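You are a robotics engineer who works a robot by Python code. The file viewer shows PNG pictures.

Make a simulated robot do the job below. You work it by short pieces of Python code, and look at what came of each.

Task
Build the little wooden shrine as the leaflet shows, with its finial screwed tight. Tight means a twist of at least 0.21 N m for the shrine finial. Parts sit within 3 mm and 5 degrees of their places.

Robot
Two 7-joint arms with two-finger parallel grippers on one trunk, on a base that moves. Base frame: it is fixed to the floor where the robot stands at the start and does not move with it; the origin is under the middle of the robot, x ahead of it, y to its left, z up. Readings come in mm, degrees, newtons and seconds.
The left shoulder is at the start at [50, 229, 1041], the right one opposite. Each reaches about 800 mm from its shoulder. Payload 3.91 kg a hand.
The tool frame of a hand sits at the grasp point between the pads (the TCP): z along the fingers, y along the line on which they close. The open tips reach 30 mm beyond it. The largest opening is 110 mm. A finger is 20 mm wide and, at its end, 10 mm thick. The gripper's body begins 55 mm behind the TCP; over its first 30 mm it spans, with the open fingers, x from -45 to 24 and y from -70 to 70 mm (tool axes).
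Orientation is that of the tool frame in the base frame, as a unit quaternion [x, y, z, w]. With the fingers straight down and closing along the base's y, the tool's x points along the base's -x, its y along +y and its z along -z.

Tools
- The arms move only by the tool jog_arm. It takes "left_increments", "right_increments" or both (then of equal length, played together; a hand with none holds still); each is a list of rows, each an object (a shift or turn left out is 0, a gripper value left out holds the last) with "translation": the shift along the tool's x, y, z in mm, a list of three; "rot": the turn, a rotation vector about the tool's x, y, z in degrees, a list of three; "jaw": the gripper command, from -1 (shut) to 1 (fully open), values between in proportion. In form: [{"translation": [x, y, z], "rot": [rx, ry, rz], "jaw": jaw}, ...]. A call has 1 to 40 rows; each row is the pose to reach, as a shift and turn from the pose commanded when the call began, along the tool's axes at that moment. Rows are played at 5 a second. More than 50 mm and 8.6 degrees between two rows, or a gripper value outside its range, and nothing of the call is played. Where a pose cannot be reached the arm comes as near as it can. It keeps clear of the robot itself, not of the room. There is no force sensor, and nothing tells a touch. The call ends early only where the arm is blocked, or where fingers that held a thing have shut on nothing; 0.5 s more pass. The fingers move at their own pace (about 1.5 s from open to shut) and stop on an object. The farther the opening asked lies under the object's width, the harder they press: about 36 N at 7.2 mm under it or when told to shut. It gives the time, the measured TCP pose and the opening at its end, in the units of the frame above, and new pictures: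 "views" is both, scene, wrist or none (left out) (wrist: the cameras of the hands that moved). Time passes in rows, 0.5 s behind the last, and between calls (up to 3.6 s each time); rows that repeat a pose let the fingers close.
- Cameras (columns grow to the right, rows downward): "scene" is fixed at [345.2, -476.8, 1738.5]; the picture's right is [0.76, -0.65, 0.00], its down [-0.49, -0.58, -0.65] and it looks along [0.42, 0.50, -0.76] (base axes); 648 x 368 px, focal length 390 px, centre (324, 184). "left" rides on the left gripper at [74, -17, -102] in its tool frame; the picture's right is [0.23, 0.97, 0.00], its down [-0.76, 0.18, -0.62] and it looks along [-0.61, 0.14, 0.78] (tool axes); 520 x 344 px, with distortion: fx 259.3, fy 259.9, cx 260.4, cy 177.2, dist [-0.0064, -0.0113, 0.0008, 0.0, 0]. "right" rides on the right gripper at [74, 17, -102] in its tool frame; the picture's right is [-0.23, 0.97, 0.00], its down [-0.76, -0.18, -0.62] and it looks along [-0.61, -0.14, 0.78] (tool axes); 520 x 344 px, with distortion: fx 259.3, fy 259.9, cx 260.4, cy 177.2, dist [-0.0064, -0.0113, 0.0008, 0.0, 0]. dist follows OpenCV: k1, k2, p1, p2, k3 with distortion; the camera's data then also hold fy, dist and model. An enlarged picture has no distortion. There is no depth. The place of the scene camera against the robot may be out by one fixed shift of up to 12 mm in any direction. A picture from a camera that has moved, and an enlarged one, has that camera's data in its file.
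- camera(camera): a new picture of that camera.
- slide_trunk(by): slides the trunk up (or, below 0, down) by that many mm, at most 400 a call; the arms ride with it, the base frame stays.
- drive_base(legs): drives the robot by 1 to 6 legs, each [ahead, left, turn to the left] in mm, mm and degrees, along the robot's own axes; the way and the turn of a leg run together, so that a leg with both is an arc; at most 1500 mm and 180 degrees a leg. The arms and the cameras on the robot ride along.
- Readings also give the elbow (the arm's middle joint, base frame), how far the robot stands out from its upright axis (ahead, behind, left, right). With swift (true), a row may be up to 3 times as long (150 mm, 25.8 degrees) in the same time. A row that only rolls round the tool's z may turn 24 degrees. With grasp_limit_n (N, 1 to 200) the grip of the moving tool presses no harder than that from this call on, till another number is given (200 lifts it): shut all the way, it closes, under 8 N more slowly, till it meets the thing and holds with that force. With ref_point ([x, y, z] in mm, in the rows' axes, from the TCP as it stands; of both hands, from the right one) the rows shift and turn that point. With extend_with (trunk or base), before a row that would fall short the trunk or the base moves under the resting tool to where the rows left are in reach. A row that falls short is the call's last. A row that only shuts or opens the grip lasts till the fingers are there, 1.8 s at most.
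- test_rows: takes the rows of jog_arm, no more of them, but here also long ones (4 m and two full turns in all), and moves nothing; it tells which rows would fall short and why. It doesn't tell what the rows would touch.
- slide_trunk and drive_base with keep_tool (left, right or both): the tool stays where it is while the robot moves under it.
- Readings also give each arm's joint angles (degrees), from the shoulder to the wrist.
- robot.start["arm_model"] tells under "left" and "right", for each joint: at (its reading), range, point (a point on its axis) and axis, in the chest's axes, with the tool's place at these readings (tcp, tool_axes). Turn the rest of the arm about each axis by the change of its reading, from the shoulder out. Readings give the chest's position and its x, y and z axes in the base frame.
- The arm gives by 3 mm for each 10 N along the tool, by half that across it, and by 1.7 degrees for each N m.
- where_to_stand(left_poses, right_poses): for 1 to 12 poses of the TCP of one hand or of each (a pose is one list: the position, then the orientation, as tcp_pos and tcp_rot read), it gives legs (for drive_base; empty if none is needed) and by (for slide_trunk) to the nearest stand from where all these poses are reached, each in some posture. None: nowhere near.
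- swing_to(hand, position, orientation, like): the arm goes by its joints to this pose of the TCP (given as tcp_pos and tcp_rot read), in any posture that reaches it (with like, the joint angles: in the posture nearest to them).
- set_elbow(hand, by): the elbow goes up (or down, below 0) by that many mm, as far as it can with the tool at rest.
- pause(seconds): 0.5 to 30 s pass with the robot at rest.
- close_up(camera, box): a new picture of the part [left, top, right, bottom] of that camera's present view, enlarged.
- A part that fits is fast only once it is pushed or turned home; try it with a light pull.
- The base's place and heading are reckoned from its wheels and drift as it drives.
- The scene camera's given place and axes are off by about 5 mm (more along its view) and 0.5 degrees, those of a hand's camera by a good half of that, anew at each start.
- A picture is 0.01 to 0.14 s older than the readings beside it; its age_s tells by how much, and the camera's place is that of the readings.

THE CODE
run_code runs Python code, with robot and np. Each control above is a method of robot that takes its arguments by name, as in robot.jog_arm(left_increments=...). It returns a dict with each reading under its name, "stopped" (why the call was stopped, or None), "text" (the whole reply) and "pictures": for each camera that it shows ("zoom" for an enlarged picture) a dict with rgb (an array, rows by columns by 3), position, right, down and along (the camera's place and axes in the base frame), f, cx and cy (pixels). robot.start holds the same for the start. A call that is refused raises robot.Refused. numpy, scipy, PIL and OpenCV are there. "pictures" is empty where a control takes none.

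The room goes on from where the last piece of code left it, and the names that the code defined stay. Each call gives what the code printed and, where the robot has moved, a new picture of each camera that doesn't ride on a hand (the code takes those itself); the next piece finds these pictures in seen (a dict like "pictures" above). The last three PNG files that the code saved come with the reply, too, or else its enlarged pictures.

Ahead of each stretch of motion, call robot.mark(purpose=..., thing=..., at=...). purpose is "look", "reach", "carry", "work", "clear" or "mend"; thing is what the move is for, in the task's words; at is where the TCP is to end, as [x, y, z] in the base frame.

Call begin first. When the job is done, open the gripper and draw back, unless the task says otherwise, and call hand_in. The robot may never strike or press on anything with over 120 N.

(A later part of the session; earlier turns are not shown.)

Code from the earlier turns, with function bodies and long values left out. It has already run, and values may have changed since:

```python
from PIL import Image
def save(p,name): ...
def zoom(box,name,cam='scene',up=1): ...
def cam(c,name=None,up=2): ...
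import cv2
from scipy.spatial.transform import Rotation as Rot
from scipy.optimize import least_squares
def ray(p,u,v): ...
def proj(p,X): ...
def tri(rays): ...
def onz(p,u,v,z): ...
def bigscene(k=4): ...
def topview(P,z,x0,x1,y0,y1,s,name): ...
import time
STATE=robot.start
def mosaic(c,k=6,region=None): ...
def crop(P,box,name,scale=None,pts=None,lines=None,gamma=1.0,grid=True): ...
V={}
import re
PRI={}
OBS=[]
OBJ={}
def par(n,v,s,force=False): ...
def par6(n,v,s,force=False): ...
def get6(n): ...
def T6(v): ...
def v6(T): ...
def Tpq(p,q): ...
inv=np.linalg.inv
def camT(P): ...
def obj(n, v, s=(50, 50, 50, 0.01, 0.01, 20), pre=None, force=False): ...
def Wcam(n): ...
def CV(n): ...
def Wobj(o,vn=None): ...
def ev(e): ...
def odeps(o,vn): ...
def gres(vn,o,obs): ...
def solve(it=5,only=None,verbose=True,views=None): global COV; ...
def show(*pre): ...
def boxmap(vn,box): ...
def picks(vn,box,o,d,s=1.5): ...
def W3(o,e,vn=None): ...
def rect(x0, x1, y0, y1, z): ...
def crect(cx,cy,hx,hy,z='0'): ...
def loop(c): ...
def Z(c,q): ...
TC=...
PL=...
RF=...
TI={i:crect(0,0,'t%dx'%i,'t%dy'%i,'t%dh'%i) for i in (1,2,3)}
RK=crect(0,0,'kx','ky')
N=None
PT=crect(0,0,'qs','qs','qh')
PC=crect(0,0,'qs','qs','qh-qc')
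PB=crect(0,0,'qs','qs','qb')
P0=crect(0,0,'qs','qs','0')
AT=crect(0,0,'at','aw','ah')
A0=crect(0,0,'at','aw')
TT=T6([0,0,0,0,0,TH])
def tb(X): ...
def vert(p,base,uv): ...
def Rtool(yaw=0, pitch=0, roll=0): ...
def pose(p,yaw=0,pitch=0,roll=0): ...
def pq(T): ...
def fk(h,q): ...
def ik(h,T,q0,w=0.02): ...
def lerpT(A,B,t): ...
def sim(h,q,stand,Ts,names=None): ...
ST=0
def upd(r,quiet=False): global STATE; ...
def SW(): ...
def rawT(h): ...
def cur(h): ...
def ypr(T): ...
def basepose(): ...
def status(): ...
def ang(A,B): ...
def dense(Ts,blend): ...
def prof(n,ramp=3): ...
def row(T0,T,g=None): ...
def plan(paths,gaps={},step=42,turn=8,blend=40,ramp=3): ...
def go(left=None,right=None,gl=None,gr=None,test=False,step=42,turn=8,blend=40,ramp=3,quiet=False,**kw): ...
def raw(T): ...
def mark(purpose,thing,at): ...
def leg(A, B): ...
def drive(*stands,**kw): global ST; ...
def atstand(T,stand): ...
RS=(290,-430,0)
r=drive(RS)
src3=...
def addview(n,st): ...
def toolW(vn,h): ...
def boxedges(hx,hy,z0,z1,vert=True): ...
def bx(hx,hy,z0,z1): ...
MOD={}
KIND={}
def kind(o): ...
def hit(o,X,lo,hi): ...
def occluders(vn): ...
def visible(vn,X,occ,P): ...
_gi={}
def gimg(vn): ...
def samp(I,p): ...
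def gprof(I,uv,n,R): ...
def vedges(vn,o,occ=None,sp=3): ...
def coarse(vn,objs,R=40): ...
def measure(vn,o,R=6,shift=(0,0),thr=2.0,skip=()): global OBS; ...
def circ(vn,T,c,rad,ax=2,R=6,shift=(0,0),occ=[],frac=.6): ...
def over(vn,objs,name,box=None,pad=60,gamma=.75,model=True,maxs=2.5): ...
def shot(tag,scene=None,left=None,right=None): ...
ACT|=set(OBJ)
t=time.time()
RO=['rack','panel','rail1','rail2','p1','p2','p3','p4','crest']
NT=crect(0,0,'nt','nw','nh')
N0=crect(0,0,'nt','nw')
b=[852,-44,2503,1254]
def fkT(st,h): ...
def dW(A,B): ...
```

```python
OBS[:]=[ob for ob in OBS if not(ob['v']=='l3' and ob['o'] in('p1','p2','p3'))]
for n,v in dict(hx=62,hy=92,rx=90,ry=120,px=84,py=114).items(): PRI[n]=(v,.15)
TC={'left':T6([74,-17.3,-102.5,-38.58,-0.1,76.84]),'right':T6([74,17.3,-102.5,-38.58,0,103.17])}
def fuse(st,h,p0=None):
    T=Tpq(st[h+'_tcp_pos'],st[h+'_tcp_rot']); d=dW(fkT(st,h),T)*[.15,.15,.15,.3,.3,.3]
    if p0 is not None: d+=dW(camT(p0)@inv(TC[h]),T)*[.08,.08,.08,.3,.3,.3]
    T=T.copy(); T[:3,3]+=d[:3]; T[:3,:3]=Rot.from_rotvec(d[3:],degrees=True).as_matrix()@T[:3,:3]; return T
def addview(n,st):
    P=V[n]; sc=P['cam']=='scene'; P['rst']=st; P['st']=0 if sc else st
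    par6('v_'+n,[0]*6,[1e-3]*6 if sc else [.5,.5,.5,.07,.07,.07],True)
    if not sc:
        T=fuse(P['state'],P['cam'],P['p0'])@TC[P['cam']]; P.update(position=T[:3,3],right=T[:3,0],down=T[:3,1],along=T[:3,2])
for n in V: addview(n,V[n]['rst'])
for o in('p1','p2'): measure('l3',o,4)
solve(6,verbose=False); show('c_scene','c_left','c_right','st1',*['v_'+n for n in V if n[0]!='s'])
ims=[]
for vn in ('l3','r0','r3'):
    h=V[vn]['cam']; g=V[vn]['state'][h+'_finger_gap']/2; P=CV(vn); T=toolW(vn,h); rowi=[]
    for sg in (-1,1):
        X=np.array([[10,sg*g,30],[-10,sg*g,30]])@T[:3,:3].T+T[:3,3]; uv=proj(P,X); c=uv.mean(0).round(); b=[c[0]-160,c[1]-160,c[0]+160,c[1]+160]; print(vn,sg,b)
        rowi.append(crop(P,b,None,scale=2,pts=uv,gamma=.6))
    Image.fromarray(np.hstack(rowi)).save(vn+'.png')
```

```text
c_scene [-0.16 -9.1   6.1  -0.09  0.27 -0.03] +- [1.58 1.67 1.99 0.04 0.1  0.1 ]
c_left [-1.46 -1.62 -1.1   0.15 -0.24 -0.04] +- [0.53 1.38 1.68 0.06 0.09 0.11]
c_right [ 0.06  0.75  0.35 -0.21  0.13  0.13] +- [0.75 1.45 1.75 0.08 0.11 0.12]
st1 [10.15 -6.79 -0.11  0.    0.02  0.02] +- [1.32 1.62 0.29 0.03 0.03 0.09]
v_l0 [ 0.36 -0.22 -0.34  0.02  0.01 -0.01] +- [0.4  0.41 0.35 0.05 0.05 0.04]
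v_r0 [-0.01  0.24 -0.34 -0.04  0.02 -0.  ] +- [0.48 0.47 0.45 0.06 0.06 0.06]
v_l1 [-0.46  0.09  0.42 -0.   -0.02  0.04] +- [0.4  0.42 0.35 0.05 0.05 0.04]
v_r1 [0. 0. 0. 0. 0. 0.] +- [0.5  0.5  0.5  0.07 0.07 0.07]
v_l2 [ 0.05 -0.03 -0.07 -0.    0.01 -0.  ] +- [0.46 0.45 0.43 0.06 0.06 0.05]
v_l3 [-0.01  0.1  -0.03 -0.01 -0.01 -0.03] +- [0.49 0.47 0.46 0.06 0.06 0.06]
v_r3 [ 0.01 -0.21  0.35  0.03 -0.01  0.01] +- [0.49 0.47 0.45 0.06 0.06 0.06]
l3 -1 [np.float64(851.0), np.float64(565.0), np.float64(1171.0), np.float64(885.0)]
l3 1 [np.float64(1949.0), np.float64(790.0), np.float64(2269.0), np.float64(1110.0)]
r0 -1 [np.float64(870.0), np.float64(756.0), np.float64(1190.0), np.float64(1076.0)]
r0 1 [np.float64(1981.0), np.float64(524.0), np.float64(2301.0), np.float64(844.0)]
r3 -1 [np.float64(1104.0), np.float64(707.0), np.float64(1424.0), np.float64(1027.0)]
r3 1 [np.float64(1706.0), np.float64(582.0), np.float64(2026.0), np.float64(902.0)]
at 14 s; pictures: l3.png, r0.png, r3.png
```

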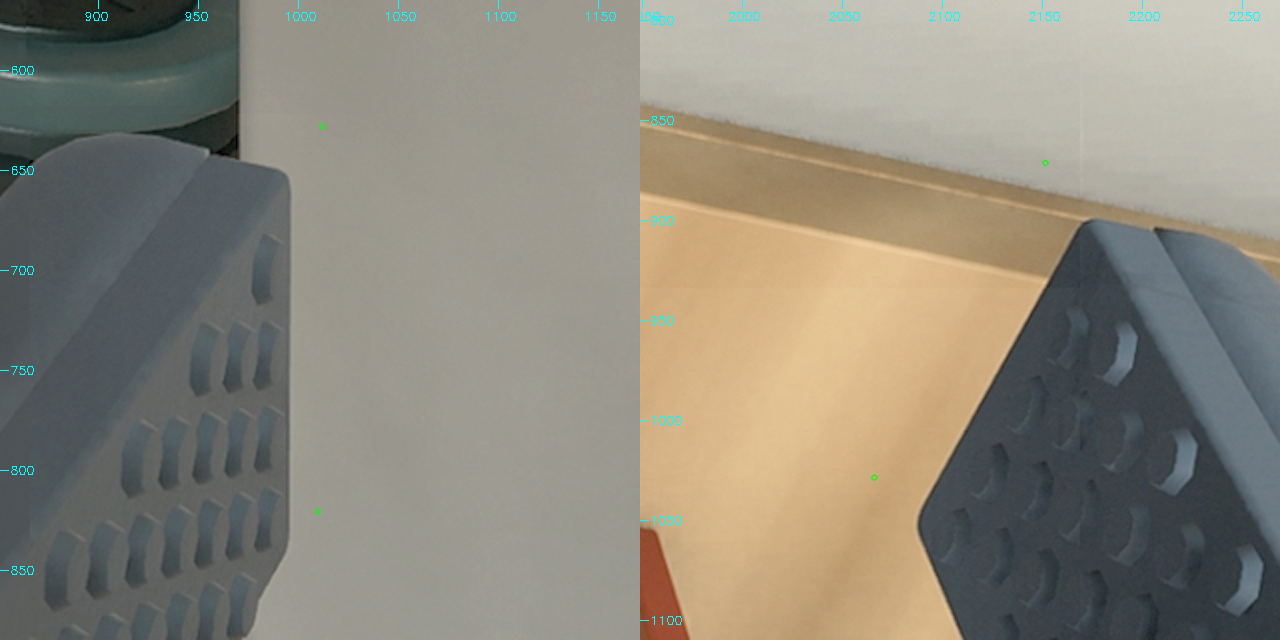

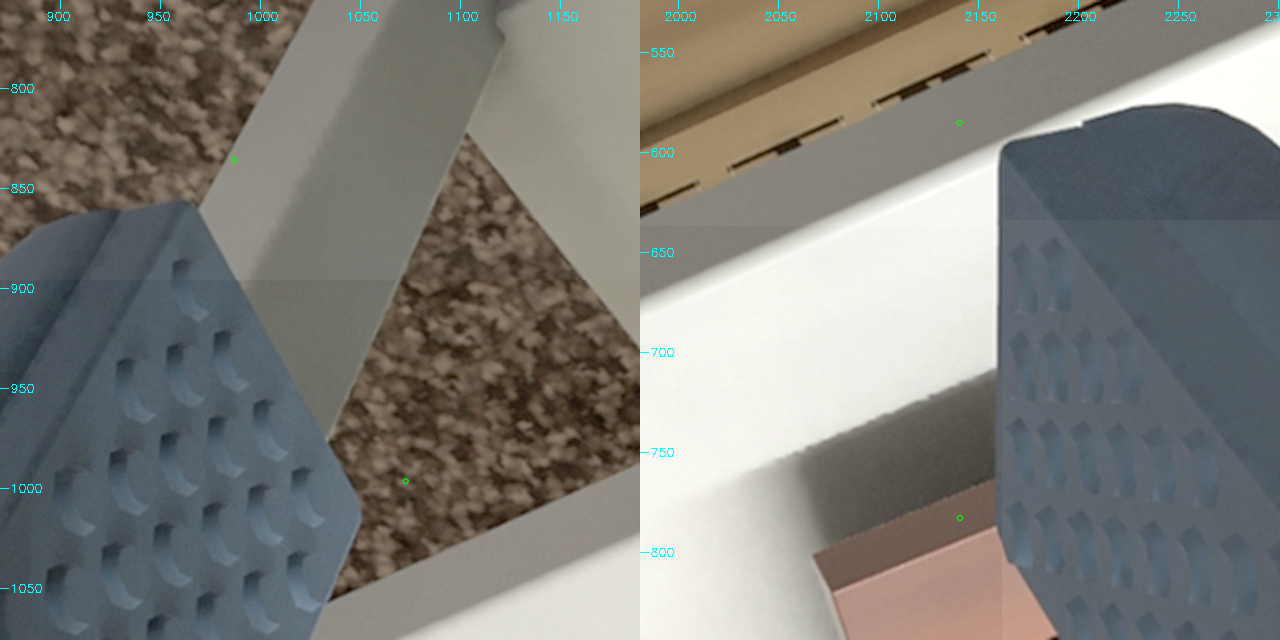

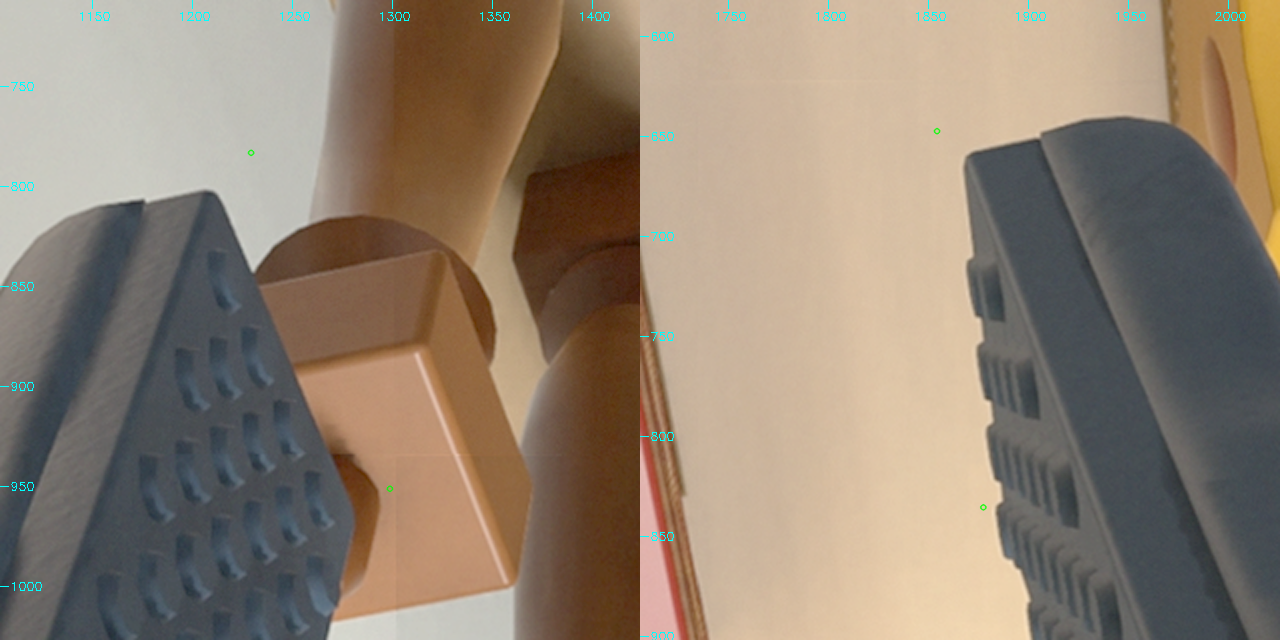

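```python
par('fx',10,.5);par('fz',29,1.5);par('fo',.6,.6)
for h in('left','right'): obj('f'+h,[0]*6,[1e-3]*6,(h,np.eye(4)))
def fpick(vn,sg,l,t,near,far,s=2.5):
    h=V[vn]['cam']; g=V[vn]['state'][h+'_finger_gap']/2; ox=640 if sg>0 else 0
    for x,q in (('fx',near),('-fx',far)):
        if q: OBS.append(dict(v=vn,o='f'+h,a='%s,%d*(%f+fo),fz'%(x,sg,g),uv=np.array([l+(q[0]-ox)/2,t+q[1]/2]),s=s,man=True))
V['r0']['mate']={'right':'r0','left':'l0'};V['l0']['mate']=V['r0']['mate']
fpick('l3',-1,851,565,(289,172),(288,549));fpick('l3',1,1949,790,(1088,217),(915,523))
fpick('r0',-1,870,756,(193,199),(364,516));fpick('r0',1,1981,524,(1001,143),(997,535))
fpick('r3',-1,1104,707,(215,188),(356,522));fpick('r3',1,1706,582,(964,155),None)
solve(6,verbose=['l3','r0','r3']); show('c_scene','c_left','c_right','st1','fx fz fo','nt nw nh at aw ah ab et ew eh qs qh qc qb qp')
def TO(o,vn=None): return inv(TT)@Wobj(o,vn)
for o in ACT: print(o,v6(TO(o)))
status()
```

```text
r0/roof 0.3(18); r0/rack 0.6(1); r0/rail1 0.3(2); l3/rack 0.5(5); l3/rail1 0.5(10); l3/panel 0.6(6); l3/crest 0.3(5); r3/rack 0.4(6); r3/p4 0.7(24); r3/p2 0.9(13); r3/panel 1.0(12); r3/rail1 0.6(11); r3/rail2 0.3(8); r3/crest 1.2(5); l3/rail2 0.6(1); r3/p1 0.8(5); r3/p3 0.8(14); l3/p2 2.0(3); l3/fleft 0.2(4); r0/fright 0.3(4); r3/fright 0.2(3)
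c_scene [-0.22 -7.93  7.28 -0.09  0.26 -0.04] +- [1.16 1.22 1.4  0.04 0.06 0.06]
c_left [-1.81 -3.03  0.    0.14 -0.24 -0.04] +- [0.22 0.78 1.07 0.06 0.07 0.06]
c_right [ 0.31  0.15  1.86 -0.19  0.14  0.14] +- [0.23 0.78 1.1  0.08 0.08 0.07]
st1 [10.37 -7.02 -0.13  0.    0.03  0.02] +- [1.03 1.52 0.29 0.03 0.03 0.09]
fx=9.75(0.09) fz=28.12(1.22) fo=0.89(0.21)
nt=2.78(0.07) nw=76.98(0.15) nh=139.99(0.43) at=2.69(0.06) aw=46.86(0.11) ah=48.13(0.24) ab=11.71(0.31) et=2.81(0.14) ew=79.96(0.28) eh=53.48(0.46) qs=12.73(0.04) qh=149.97(0.37) qc=15.13(0.20) qb=21.65(0.26) qp=11.42(0.41)
p4 [ 905.8  -593.32  824.42    0.03    0.04    0.12]
panel [ 830.5  -499.91  824.42    0.03    0.17   -0.14]
plinth [724.56 514.37 836.01   0.    -0.     0.26]
rail1 [ 680.41 -439.52  824.42    0.05    0.2    -0.09]
roof [701.46  61.57 832.14   0.02   0.03  -0.08]
rail2 [ 680.19 -559.91  824.42   -0.02    0.09   -0.17]
crest [ 755.83 -499.96  824.43   -0.14    0.01   -0.2 ]
p3 [ 905.87 -531.    824.43    0.02    0.02   -0.35]
rack [ 792.98 -499.72  824.43   -0.     -0.     -0.09]
p2 [ 905.77 -470.08  824.46   -0.48    0.08   -0.53]
p1 [ 906.13 -406.81  824.43    0.09    0.02   -0.2 ]
tier [733.33 306.52 801.63  -0.    -0.    -2.17]
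left [ 695.68 -273.09 1049.34] ypr [-89.93   0.06  -0.11] gap 110.0 q [90.1, 42.7, -82.6, 113.8, 93.3, -96.8, -18.8]
right [ 841.02 -593.77 1091.62] ypr [89.91 -0.22  0.13] gap 59.7 q [96.2, 30.0, -85.0, 74.7, 93.0, -99.4, -44.6]
t 14.3 base [ 289.42 -420.46    0.37] chest z 1201.6 out [605.0, 295.0, 487.0, 431.0]
at 14 s; pictures: none, as the robot has not moved
```

```python
def cur(h): return inv(TT)@SW()@fuse(STATE,h)
gA=pose([680.5,-430,824.4+48+4],-90.1)
def up(T,dz): T=T.copy(); T[2,3]+=dz; return T
mark('reach','side rail',gA)
go(left=[up(gA,85),up(gA,36)],gl=30)
shot(4,left=[100,0,520,250])
def track(vn,objs,R0=30,R=4,verbose=True,only=None):
    sh=coarse(vn,objs,R0) if R0 else np.zeros(2)
    for o in objs: measure(vn,o,R+2,sh)
    solve(4,only=only or ['v_'+vn+'.'],verbose=False,views=[vn])
    n=[measure(vn,o,R) for o in objs]
    if verbose: print(vn,'shift',sh,dict(zip(objs,n)))
track('l4',RO)
solve(5,verbose=['l4']); show('v_l4','c_left','st1')
def TV(vn,h=None): return inv(TT)@toolW(vn,h or V[vn]['cam'])
print(TV('l4')[:3,3],ypr(TV('l4')),v6(TO('rail1')))
over('l4',RO,'a.png')
T=toolW('s0','left'); pp=lambda X:proj(CV('s0'),T[:3,:3]@np.array(X)+T[:3,3])
crop(V['s0'],[0,250,760,1150],'b.png',gamma=.55,lines=[(pp([x,y,-55]),pp([x,y,-135])) for x in(-45,24) for y in(-70,0)]+[(pp([-45,0,z]),pp([-65,0,z])) for z in (-55,-85,-115)])
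```

```text
left [ 679.92 -432.63  910.35] ypr [-89.94  -0.11  -0.3 ] gap 30.8 q [77.7, 14.5, -94.3, 99.0, 77.4, -84.8, -4.6]
right [ 840.21 -594.23 1090.96] ypr [89.92 -0.21  0.12] gap 59.7 q [96.2, 30.0, -85.0, 74.7, 93.0, -99.4, -44.6]
t 16.6 base [ 289.56 -420.7     0.37] chest z 1201.4 out [605.0, 295.0, 338.0, 432.0]
 miss left [-0.58 -2.63 -2.05] [0.11 0.3  0.16]
l4 mount diff [ 0.22  0.21 -0.47  0.05  0.01  0.04]
l4 shift [-10.  -2.] {'rack': 2, 'panel': 4, 'rail1': 8, 'rail2': 2, 'p1': 0, 'p2': 0, 'p3': 0, 'p4': 0, 'crest': 1}
l4/rack 0.1(2); l4/panel 0.9(4); l4/rail1 0.5(8); l4/rail2 0.5(2); l4/crest 0.3(1)
v_l4 [ 0.51  0.16 -0.25  0.    0.05  0.03] +- [0.37 0.39 0.38 0.06 0.06 0.06]
c_left [-1.8  -3.01 -0.15  0.15 -0.23 -0.03] +- [0.21 0.78 1.06 0.06 0.06 0.06]
st1 [11.21 -6.18 -0.12  0.01  0.02 -0.02] +- [0.93 1.36 0.29 0.03 0.03 0.08]
[ 681.24 -432.21  910.82] [-89.99  -0.15  -0.24] [ 680.57 -439.54  824.1     0.01    0.15   -0.09]
a.png box [1272, -30, 3162, 1435]
at 17 s; pictures: scene, a.png, b.png
```

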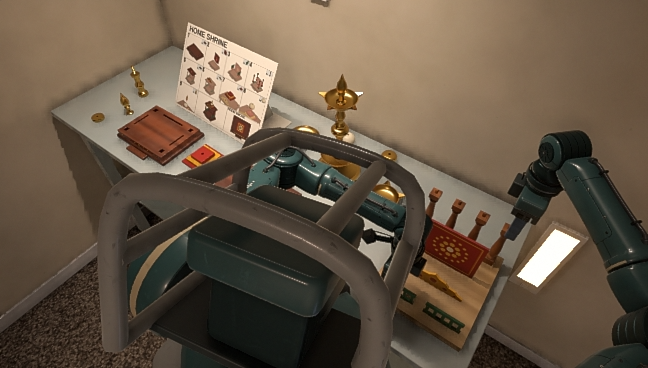

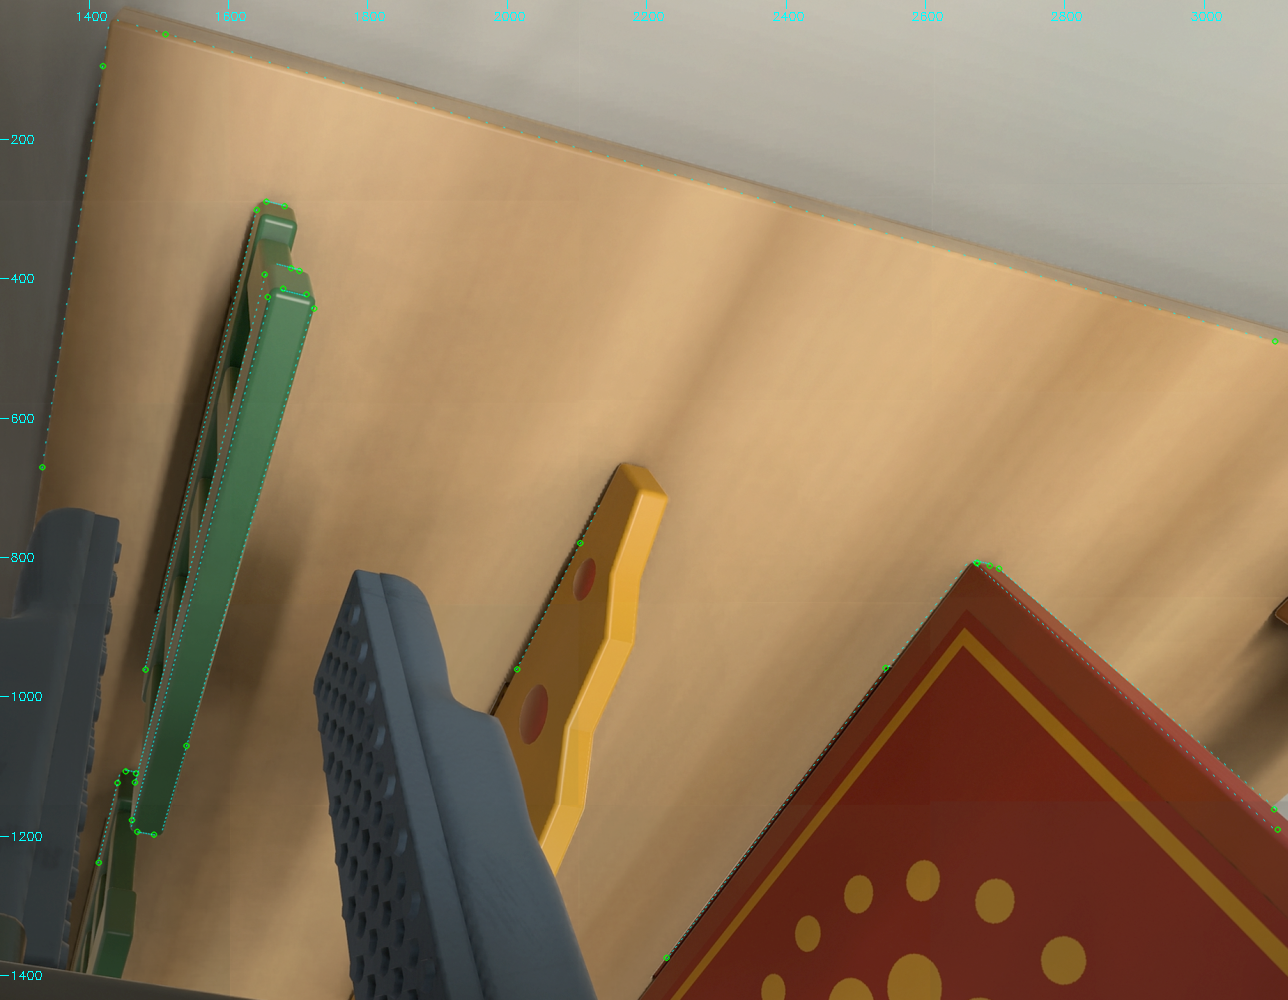

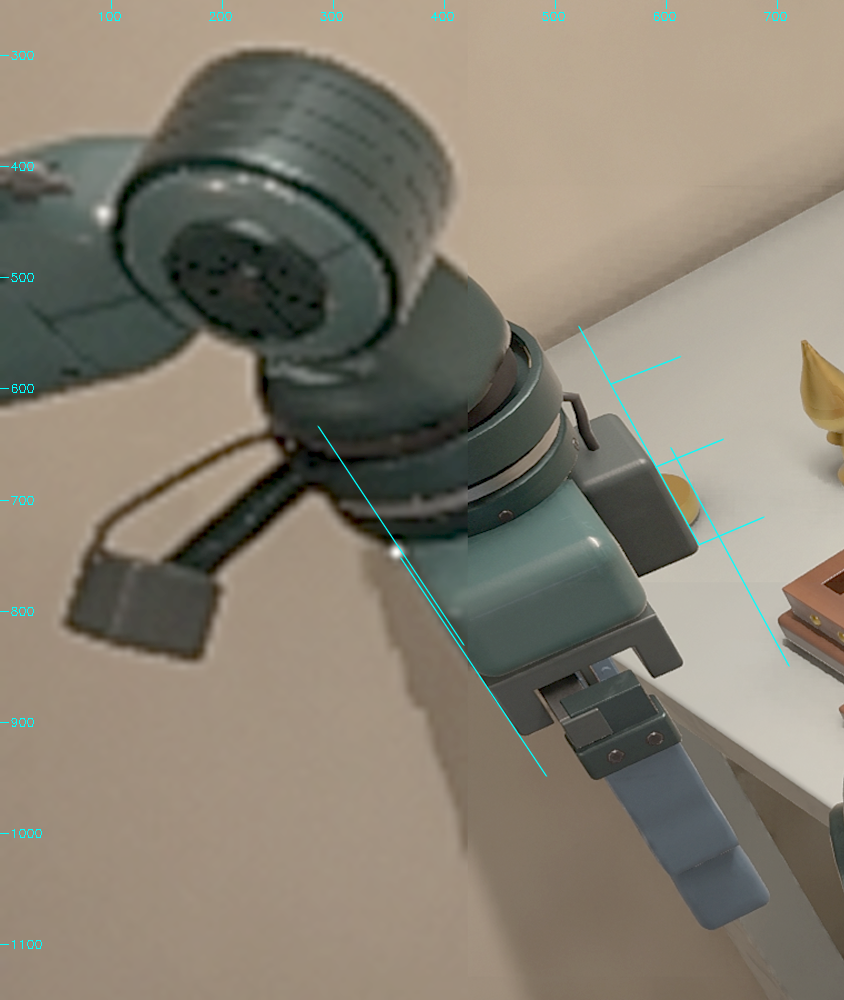

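```python
def cur(h):
    for n in reversed(list(V)):
        if V[n]['state']['clock']!=STATE['clock']: break
        if V[n]['cam']==h: return TV(n)
    return inv(TT)@SW()@fuse(STATE,h)
def grasp(h,path,g=0,step=14,**kw):
    rows,ps=plan({h:path if isinstance(path,list) else [path]},{},step,4,20,2); rr=rows[h+'_increments']
    rr.append(dict(rr[-1])); rr.append({**rr[-1],'jaw':g/55-1})
    return upd(robot.jog_arm(**rows,**kw))
gA=pose([680.7,-431,876],-90.1)
grasp('left',gA)
def attach(o,h,name):
    G=inv(cur(h))@TO(o); obj(name,[0]*6,[1.5,1.5,1.5,.7,.7,.7],(h,G),True); ACT.discard(o); ACT.add(name); KIND[name]=kind(o); print(name,v6(G))
attach('rail1','left','rail1h')
cam('left','a.png');
```

```text
left [ 682.4  -429.54  878.09] ypr [-90.28  -0.01   0.13] gap 4.9 q [74.5, 14.4, -96.7, 97.2, 73.5, -81.7, -5.5]
right [ 840.77 -594.19 1091.01] ypr [89.88 -0.21  0.11] gap 59.7 q [96.2, 30.0, -85.0, 74.7, 93.0, -99.4, -44.6]
t 18.6 base [ 290.35 -420.25    0.33] chest z 1201.4 out [605.0, 295.0, 340.0, 432.0]
rail1h [-10.01  -1.9   53.99 180.    -0.28  89.81]
at 19 s; pictures: scene, a.png
```

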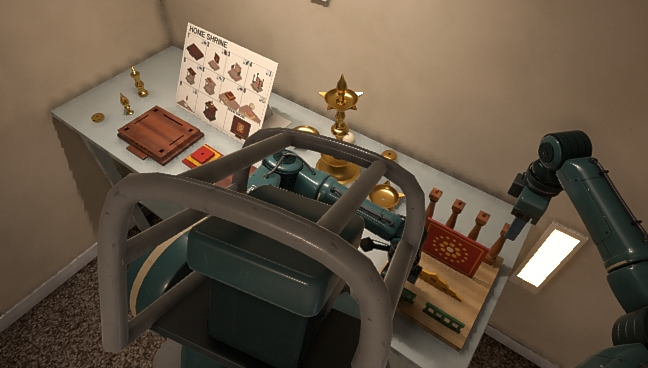

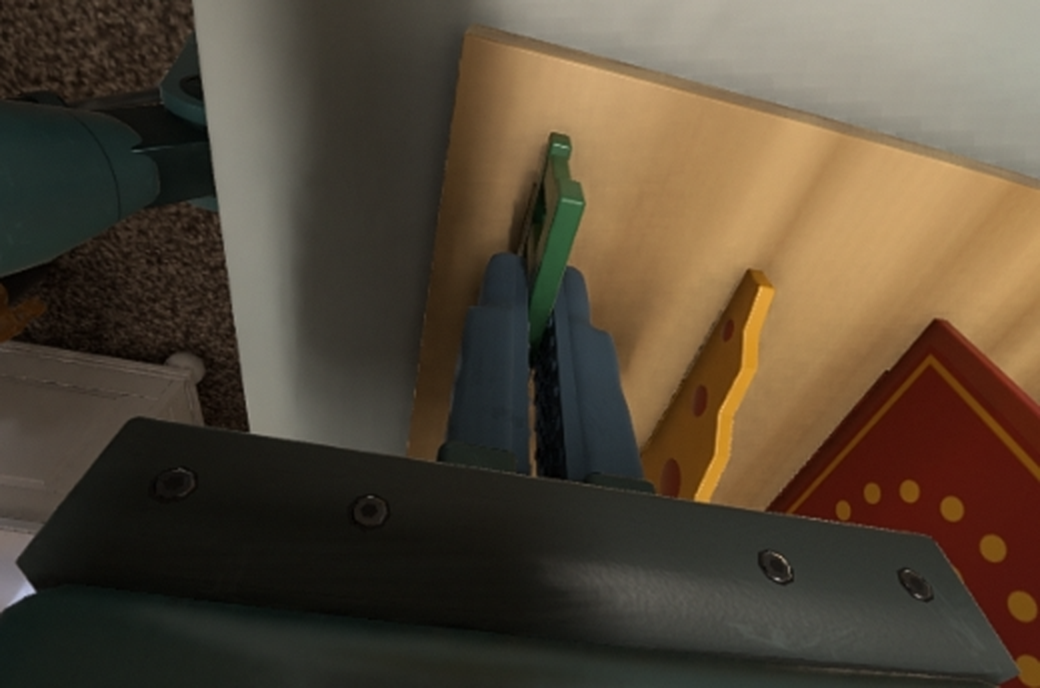

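```python
G=OBJ['rail1h'][1]; G[1,3]=0
shot(5,left=[200,0,520,250])
track('l5',['rack','panel','crest'])
sh=coarse('l5',['rail1h'],24); print(sh,measure('l5','rail1h',6,sh))
solve(5,verbose=['l5']); show('v_l5','o_rail1h'); print(cur('left')[:3,3],ypr(cur('left')),v6(TO('rail1h','l5')),v6(TO('rail1')))
over('l5',['rack','panel','crest','rail1h'],'a.png')
c=cur('left'); carryL=pose([690,-190,1030],-5)
gP=pose([830.9,-500,824.2+140-10],89.9)
mark('carry','side rail',carryL)
go(left=[up(c,70),pose([685,-360,1010],-70),carryL],blend=[35,60],ramp=4)
cam('left','b.png');
```

```text
l5 mount diff [-0.01 -0.22  0.01  0.03  0.03  0.03]
l5 shift [16.  2.] {'rack': 2, 'panel': 4, 'crest': 1}
[0. 4.] 5
l5/rack 0.2(2); l5/panel 0.8(4); l5/crest 0.6(1); l5/rail1h 0.5(5)
v_l5 [-0.84 -0.16  0.39  0.01 -0.06  0.01] +- [0.36 0.36 0.39 0.06 0.06 0.06]
o_rail1h [-0.23  0.33  0.58  0.31 -0.07 -0.17] +- [0.59 0.75 1.37 0.59 0.6  0.47]
[ 680.84 -429.94  877.57] [-90.35  -0.03   0.07] [ 680.61 -439.59  824.15    0.34    0.14   -0.33] [ 680.51 -439.53  823.9     0.01    0.13   -0.09]
a.png box [1179, 37, 3163, 1483]
left [ 688.39 -188.6  1029.07] ypr [-4.85 -0.05 -0.13] gap 4.8 q [86.9, 58.2, -82.3, 117.9, 91.1, -95.1, 54.6]
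right [ 840.15 -594.05 1090.82] ypr [89.89 -0.23  0.12] gap 59.7 q [96.4, 29.9, -85.0, 74.6, 93.1, -99.6, -44.6]
t 22.3 base [ 289.76 -420.36    0.33] chest z 1199.4 out [605.0, 295.0, 545.0, 432.0]
 miss left [-1.61  1.4  -0.93] [-0.13  0.06  0.15]
at 22 s; pictures: scene, a.png, b.png
```

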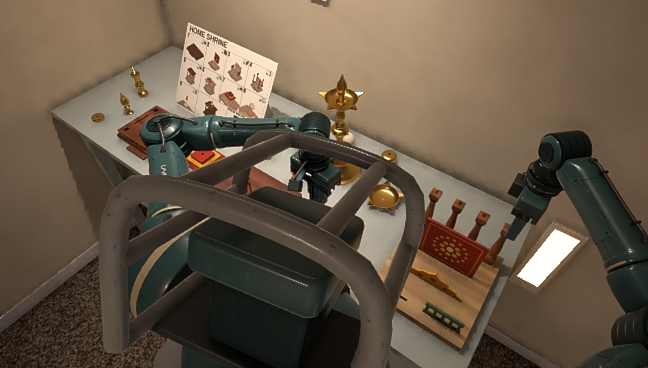

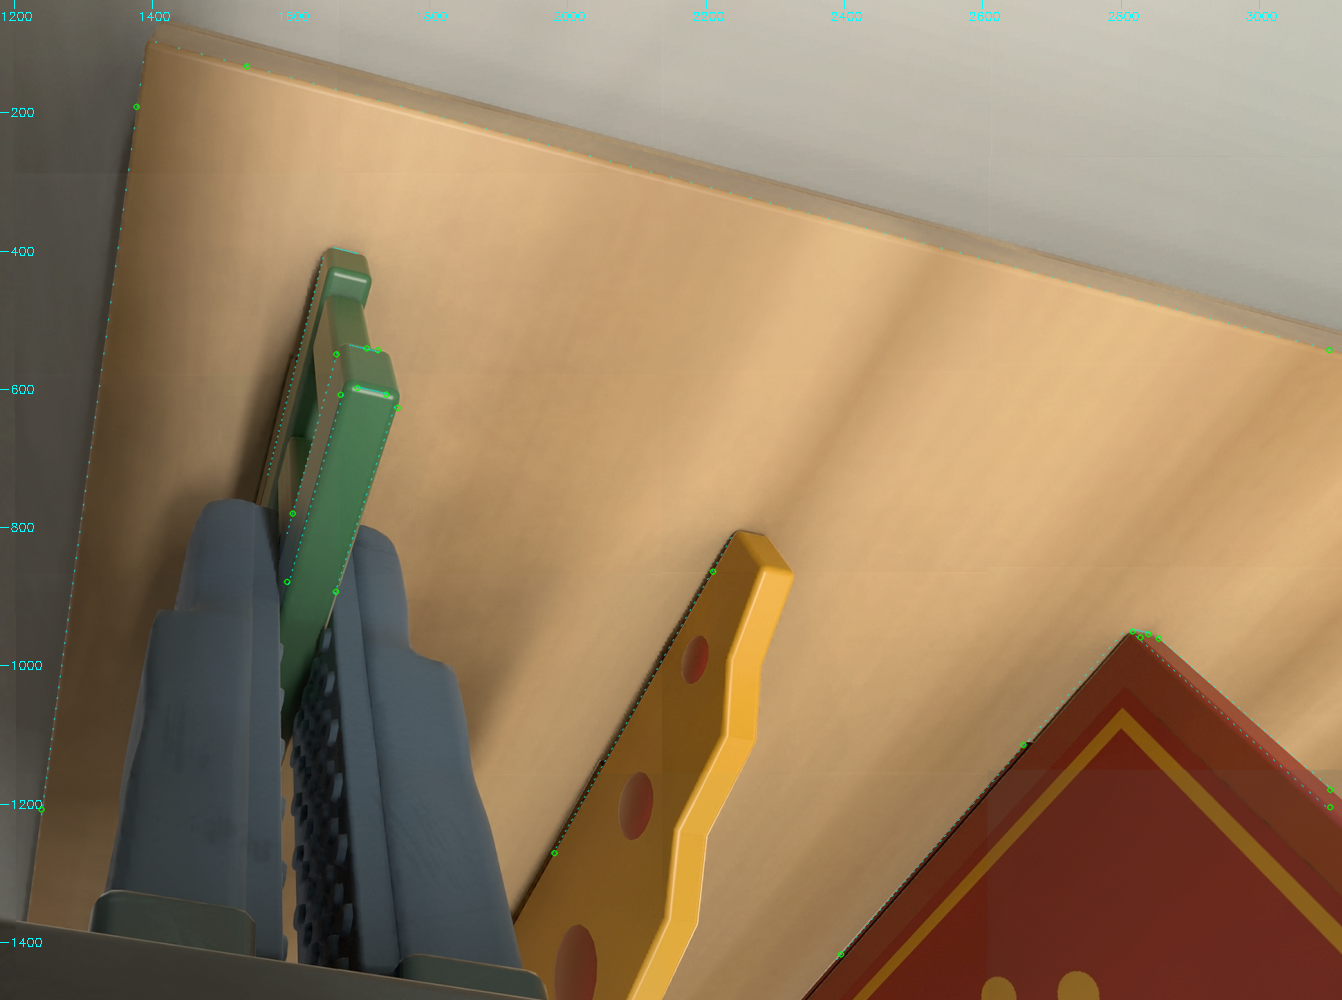

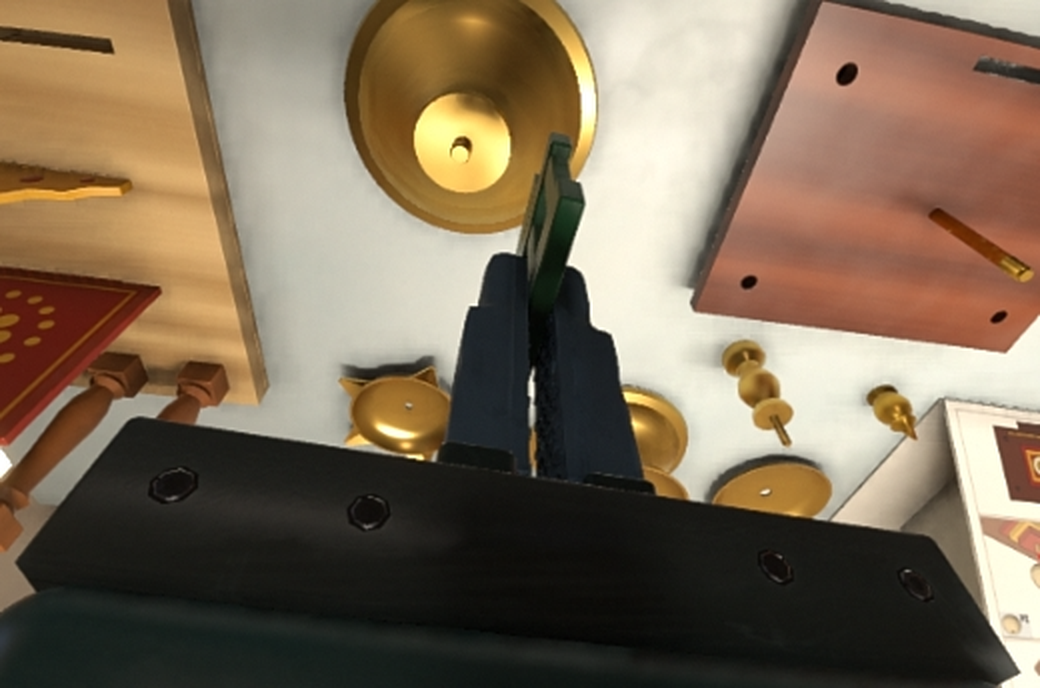

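```python
mark('reach','back panel',gP)
go(right=[up(gP,95),up(gP,52)],gr=30,step=32)
shot(6,right=[60,0,520,250],left=[0,0,520,230])
ACT_R=['rack','panel','rail2','p1','p2','p3','p4','crest']
track('r6',ACT_R); track('l6',['roof','panel','p1','p2','rack'])
solve(5,verbose=['r6','l6']); show('v_r6','v_l6','st1','c_left','c_right'); status(); print(v6(TO('panel')))
over('r6',ACT_R,'a.png'); over('l6',['rail1h'],'b.png',box=[1450,350,1850,850],gamma=.5)
```

```text
left [ 688.47 -188.72 1028.91] ypr [-4.99 -0.05 -0.11] gap 4.8 q [86.7, 58.2, -82.5, 118.0, 90.8, -94.9, 54.5]
right [ 831.6  -499.29 1007.21] ypr [89.91 -0.19  0.12] gap 29.6 q [88.3, 18.5, -87.9, 73.2, 88.0, -91.2, -35.2]
t 24.2 base [ 289.76 -420.36    0.33] chest z 1200.0 out [596.0, 295.0, 545.0, 372.0]
 miss right [0.7  0.71 1.01] [-0.19  0.12  0.01]
l6 mount diff [-0.26  0.12  0.07 -0.02  0.04  0.07]
r6 mount diff [-0.34 -0.19  0.22 -0.   -0.02 -0.07]
r6 shift [4. 6.] {'rack': 3, 'panel': 4, 'rail2': 5, 'p1': 0, 'p2': 12, 'p3': 16, 'p4': 0, 'crest': 2}
l6 shift [ 4. -2.] {'roof': 10, 'panel': 4, 'p1': 4, 'p2': 3, 'rack': 1}
r6/rack 0.1(3); r6/panel 0.7(4); r6/rail2 0.5(5); r6/p2 0.8(12); r6/p3 0.9(16); r6/crest 0.5(2); l6/roof 0.5(10); l6/panel 0.6(4); l6/p1 1.0(4); l6/p2 0.6(3); l6/rack 0.3(1)
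v_r6 [-0.24 -0.55  0.48  0.01 -0.03 -0.01] +- [0.31 0.32 0.32 0.05 0.05 0.05]
v_l6 [-0.09  0.2   0.34 -0.02 -0.05 -0.03] +- [0.35 0.36 0.33 0.05 0.05 0.04]
st1 [11.14 -5.95 -0.24  0.    0.03 -0.05] +- [0.76 0.99 0.27 0.03 0.02 0.06]
c_left [-1.86 -3.25  0.34  0.13 -0.23 -0.05] +- [0.19 0.73 0.98 0.05 0.06 0.06]
c_right [ 0.31 -0.13  2.39 -0.2   0.14  0.11] +- [0.21 0.74 1.   0.06 0.07 0.06]
left [ 689.55 -188.77 1028.69] ypr [-5.03 -0.05 -0.13] gap 4.8 q [86.7, 58.2, -82.5, 118.0, 90.8, -94.9, 54.5]
right [ 832.4  -499.49 1006.29] ypr [89.91 -0.22  0.11] gap 29.6 q [88.3, 18.5, -87.9, 73.2, 88.0, -91.2, -35.2]
t 24.2 base [ 290.13 -420.14    0.3 ] chest z 1200.0 out [596.0, 295.0, 545.0, 372.0]
[ 830.75 -499.75  823.93    0.04    0.2    -0.13]
a.png box [300, -44, 2767, 1313]
b.png box [1450, 350, 1850, 850]
at 24 s; pictures: scene, a.png, b.png
```

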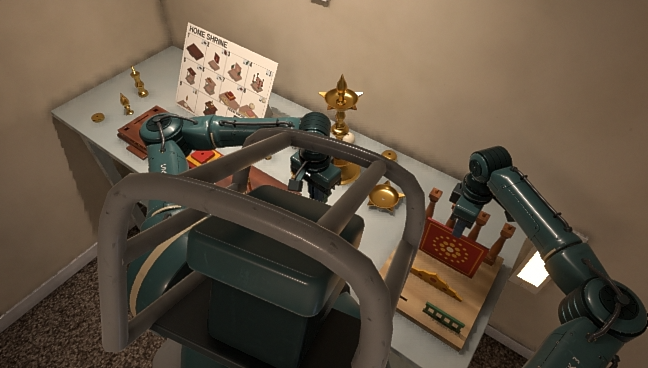

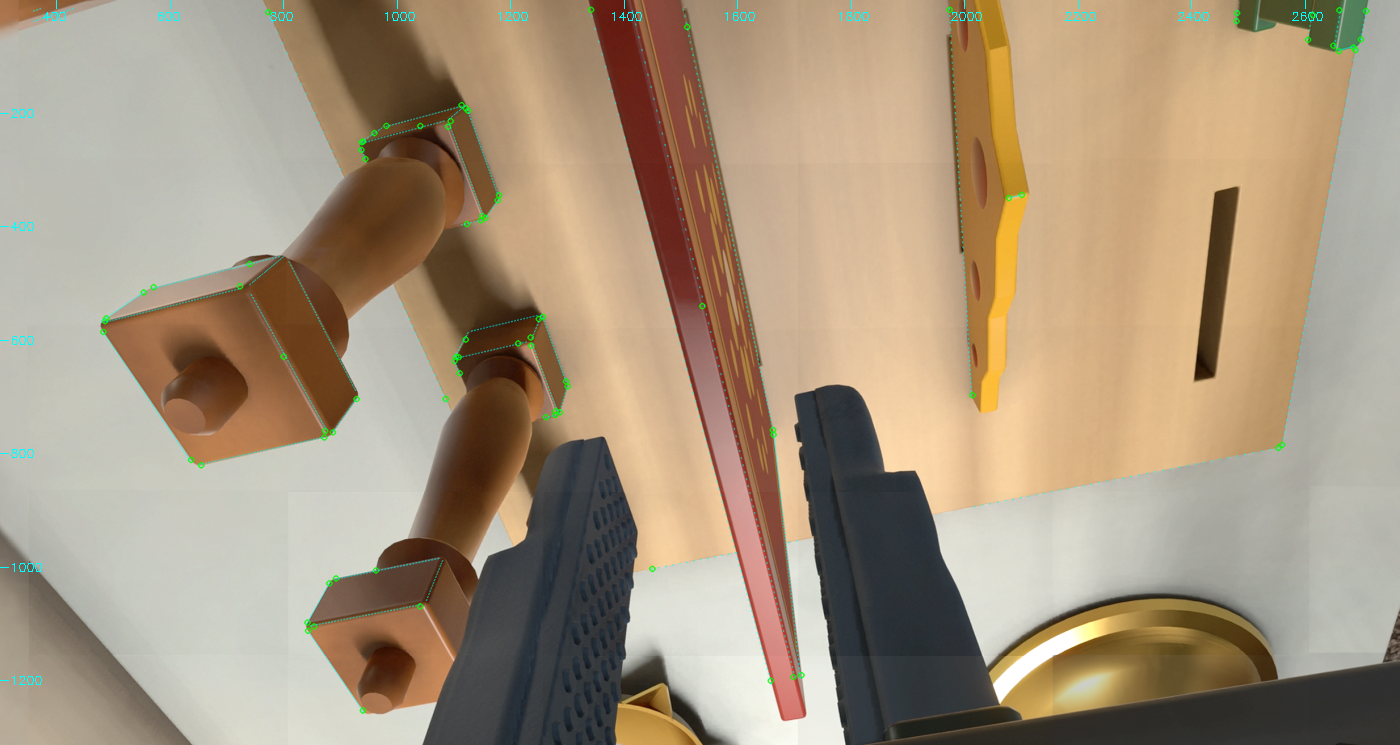

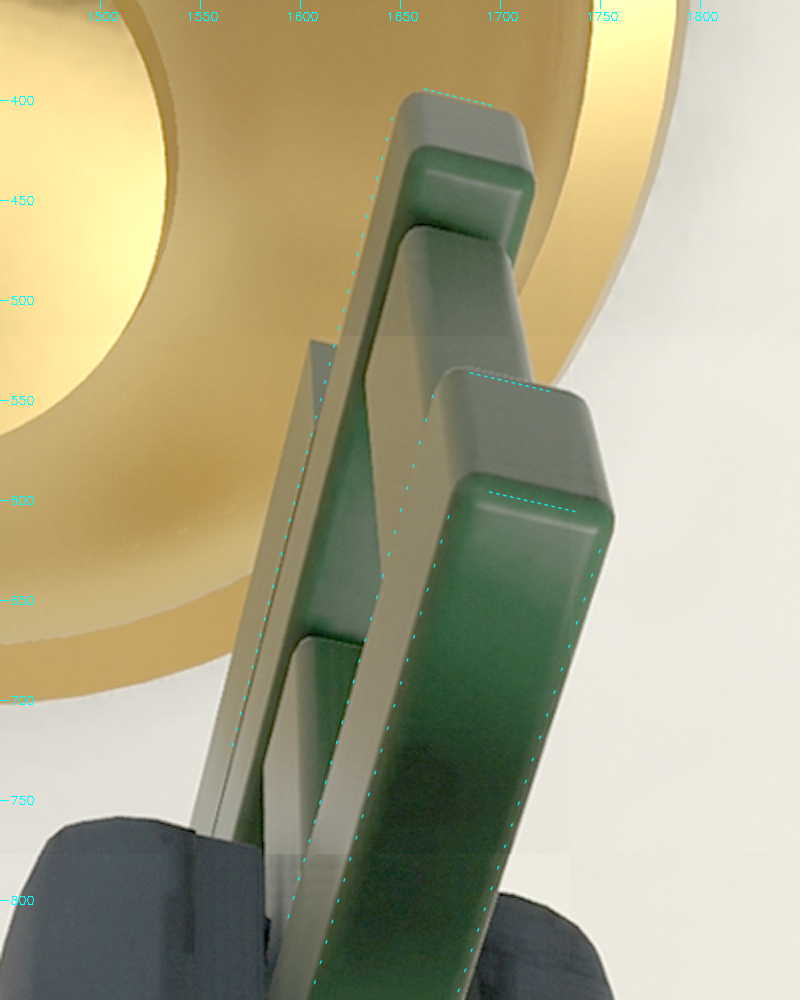

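```python
gP=pose([831.1,-499.8,954],89.87)
grasp('right',gP,step=18)
attach('panel','right','panelh'); OBJ['panelh'][1][1,3]=0
shot(7,right=[100,0,450,250],scene=[410,190,500,285])
track('r7',['rack','p1','p2','p3','crest'])
for vn in ('r7','s7'): sh=coarse(vn,['panelh'],16); print(sh,measure(vn,'panelh',5,sh))
solve(5,verbose=['r7','s7']); show('v_r7','o_panelh'); status(); print(v6(TO('panelh','r7')),v6(TO('panel')))
over('r7',['rack','p1','p2','p3','crest','panelh'],'a.png');over('s7',['panelh'],'b.png')
```

```text
left [ 688.86 -188.96 1028.8 ] ypr [-5.01 -0.04 -0.12] gap 4.8 q [86.6, 58.2, -82.5, 118.0, 90.7, -94.8, 54.5]
right [ 829.73 -499.64  953.27] ypr [89.9   0.08 -0.2 ] gap 5.3 q [83.7, 18.6, -90.7, 73.0, 85.0, -85.5, -35.3]
t 26.2 base [ 290.13 -420.14    0.3 ] chest z 1201.7 out [594.0, 295.0, 545.0, 371.0]
panelh [  0.28  -0.58 129.34 179.96  -0.39 -89.97]
r7 mount diff [ 0.14 -0.13 -0.06 -0.07 -0.01 -0.07]
r7 shift [8. 0.] {'rack': 2, 'p1': 4, 'p2': 9, 'p3': 10, 'crest': 2}
[ 10. -14.] 3
[0. 2.] 4
r7/rack 0.3(2); r7/p1 0.5(4); r7/p2 0.8(9); r7/p3 0.8(10); r7/crest 0.0(2); r7/panelh 0.5(3); s7/panelh 2.9(4)
v_r7 [-0.63  0.1   0.02  0.   -0.06  0.  ] +- [0.31 0.31 0.32 0.06 0.06 0.05]
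o_panelh [-1.35 -0.58  0.09 -0.3   0.29 -0.16] +- [0.26 0.69 1.13 0.19 0.13 0.18]
left [ 688.18 -189.09 1028.76] ypr [-5.05 -0.05 -0.12] gap 4.8 q [86.6, 58.2, -82.5, 118.0, 90.7, -94.8, 54.5]
right [ 829.76 -500.04  953.29] ypr [89.85  0.06 -0.19] gap 5.3 q [83.7, 18.6, -90.7, 73.0, 85.0, -85.5, -35.3]
t 26.2 base [ 289.24 -420.01    0.27] chest z 1201.7 out [594.0, 295.0, 545.0, 371.0]
[ 828.84 -500.77  824.05   -0.28    0.49   -0.35] [ 829.68 -499.97  823.9     0.05    0.21   -0.2 ]
a.png box [541, -41, 2758, 1425]
b.png box [2443, 1242, 2997, 1736]
at 26 s; pictures: scene, a.png, b.png
```

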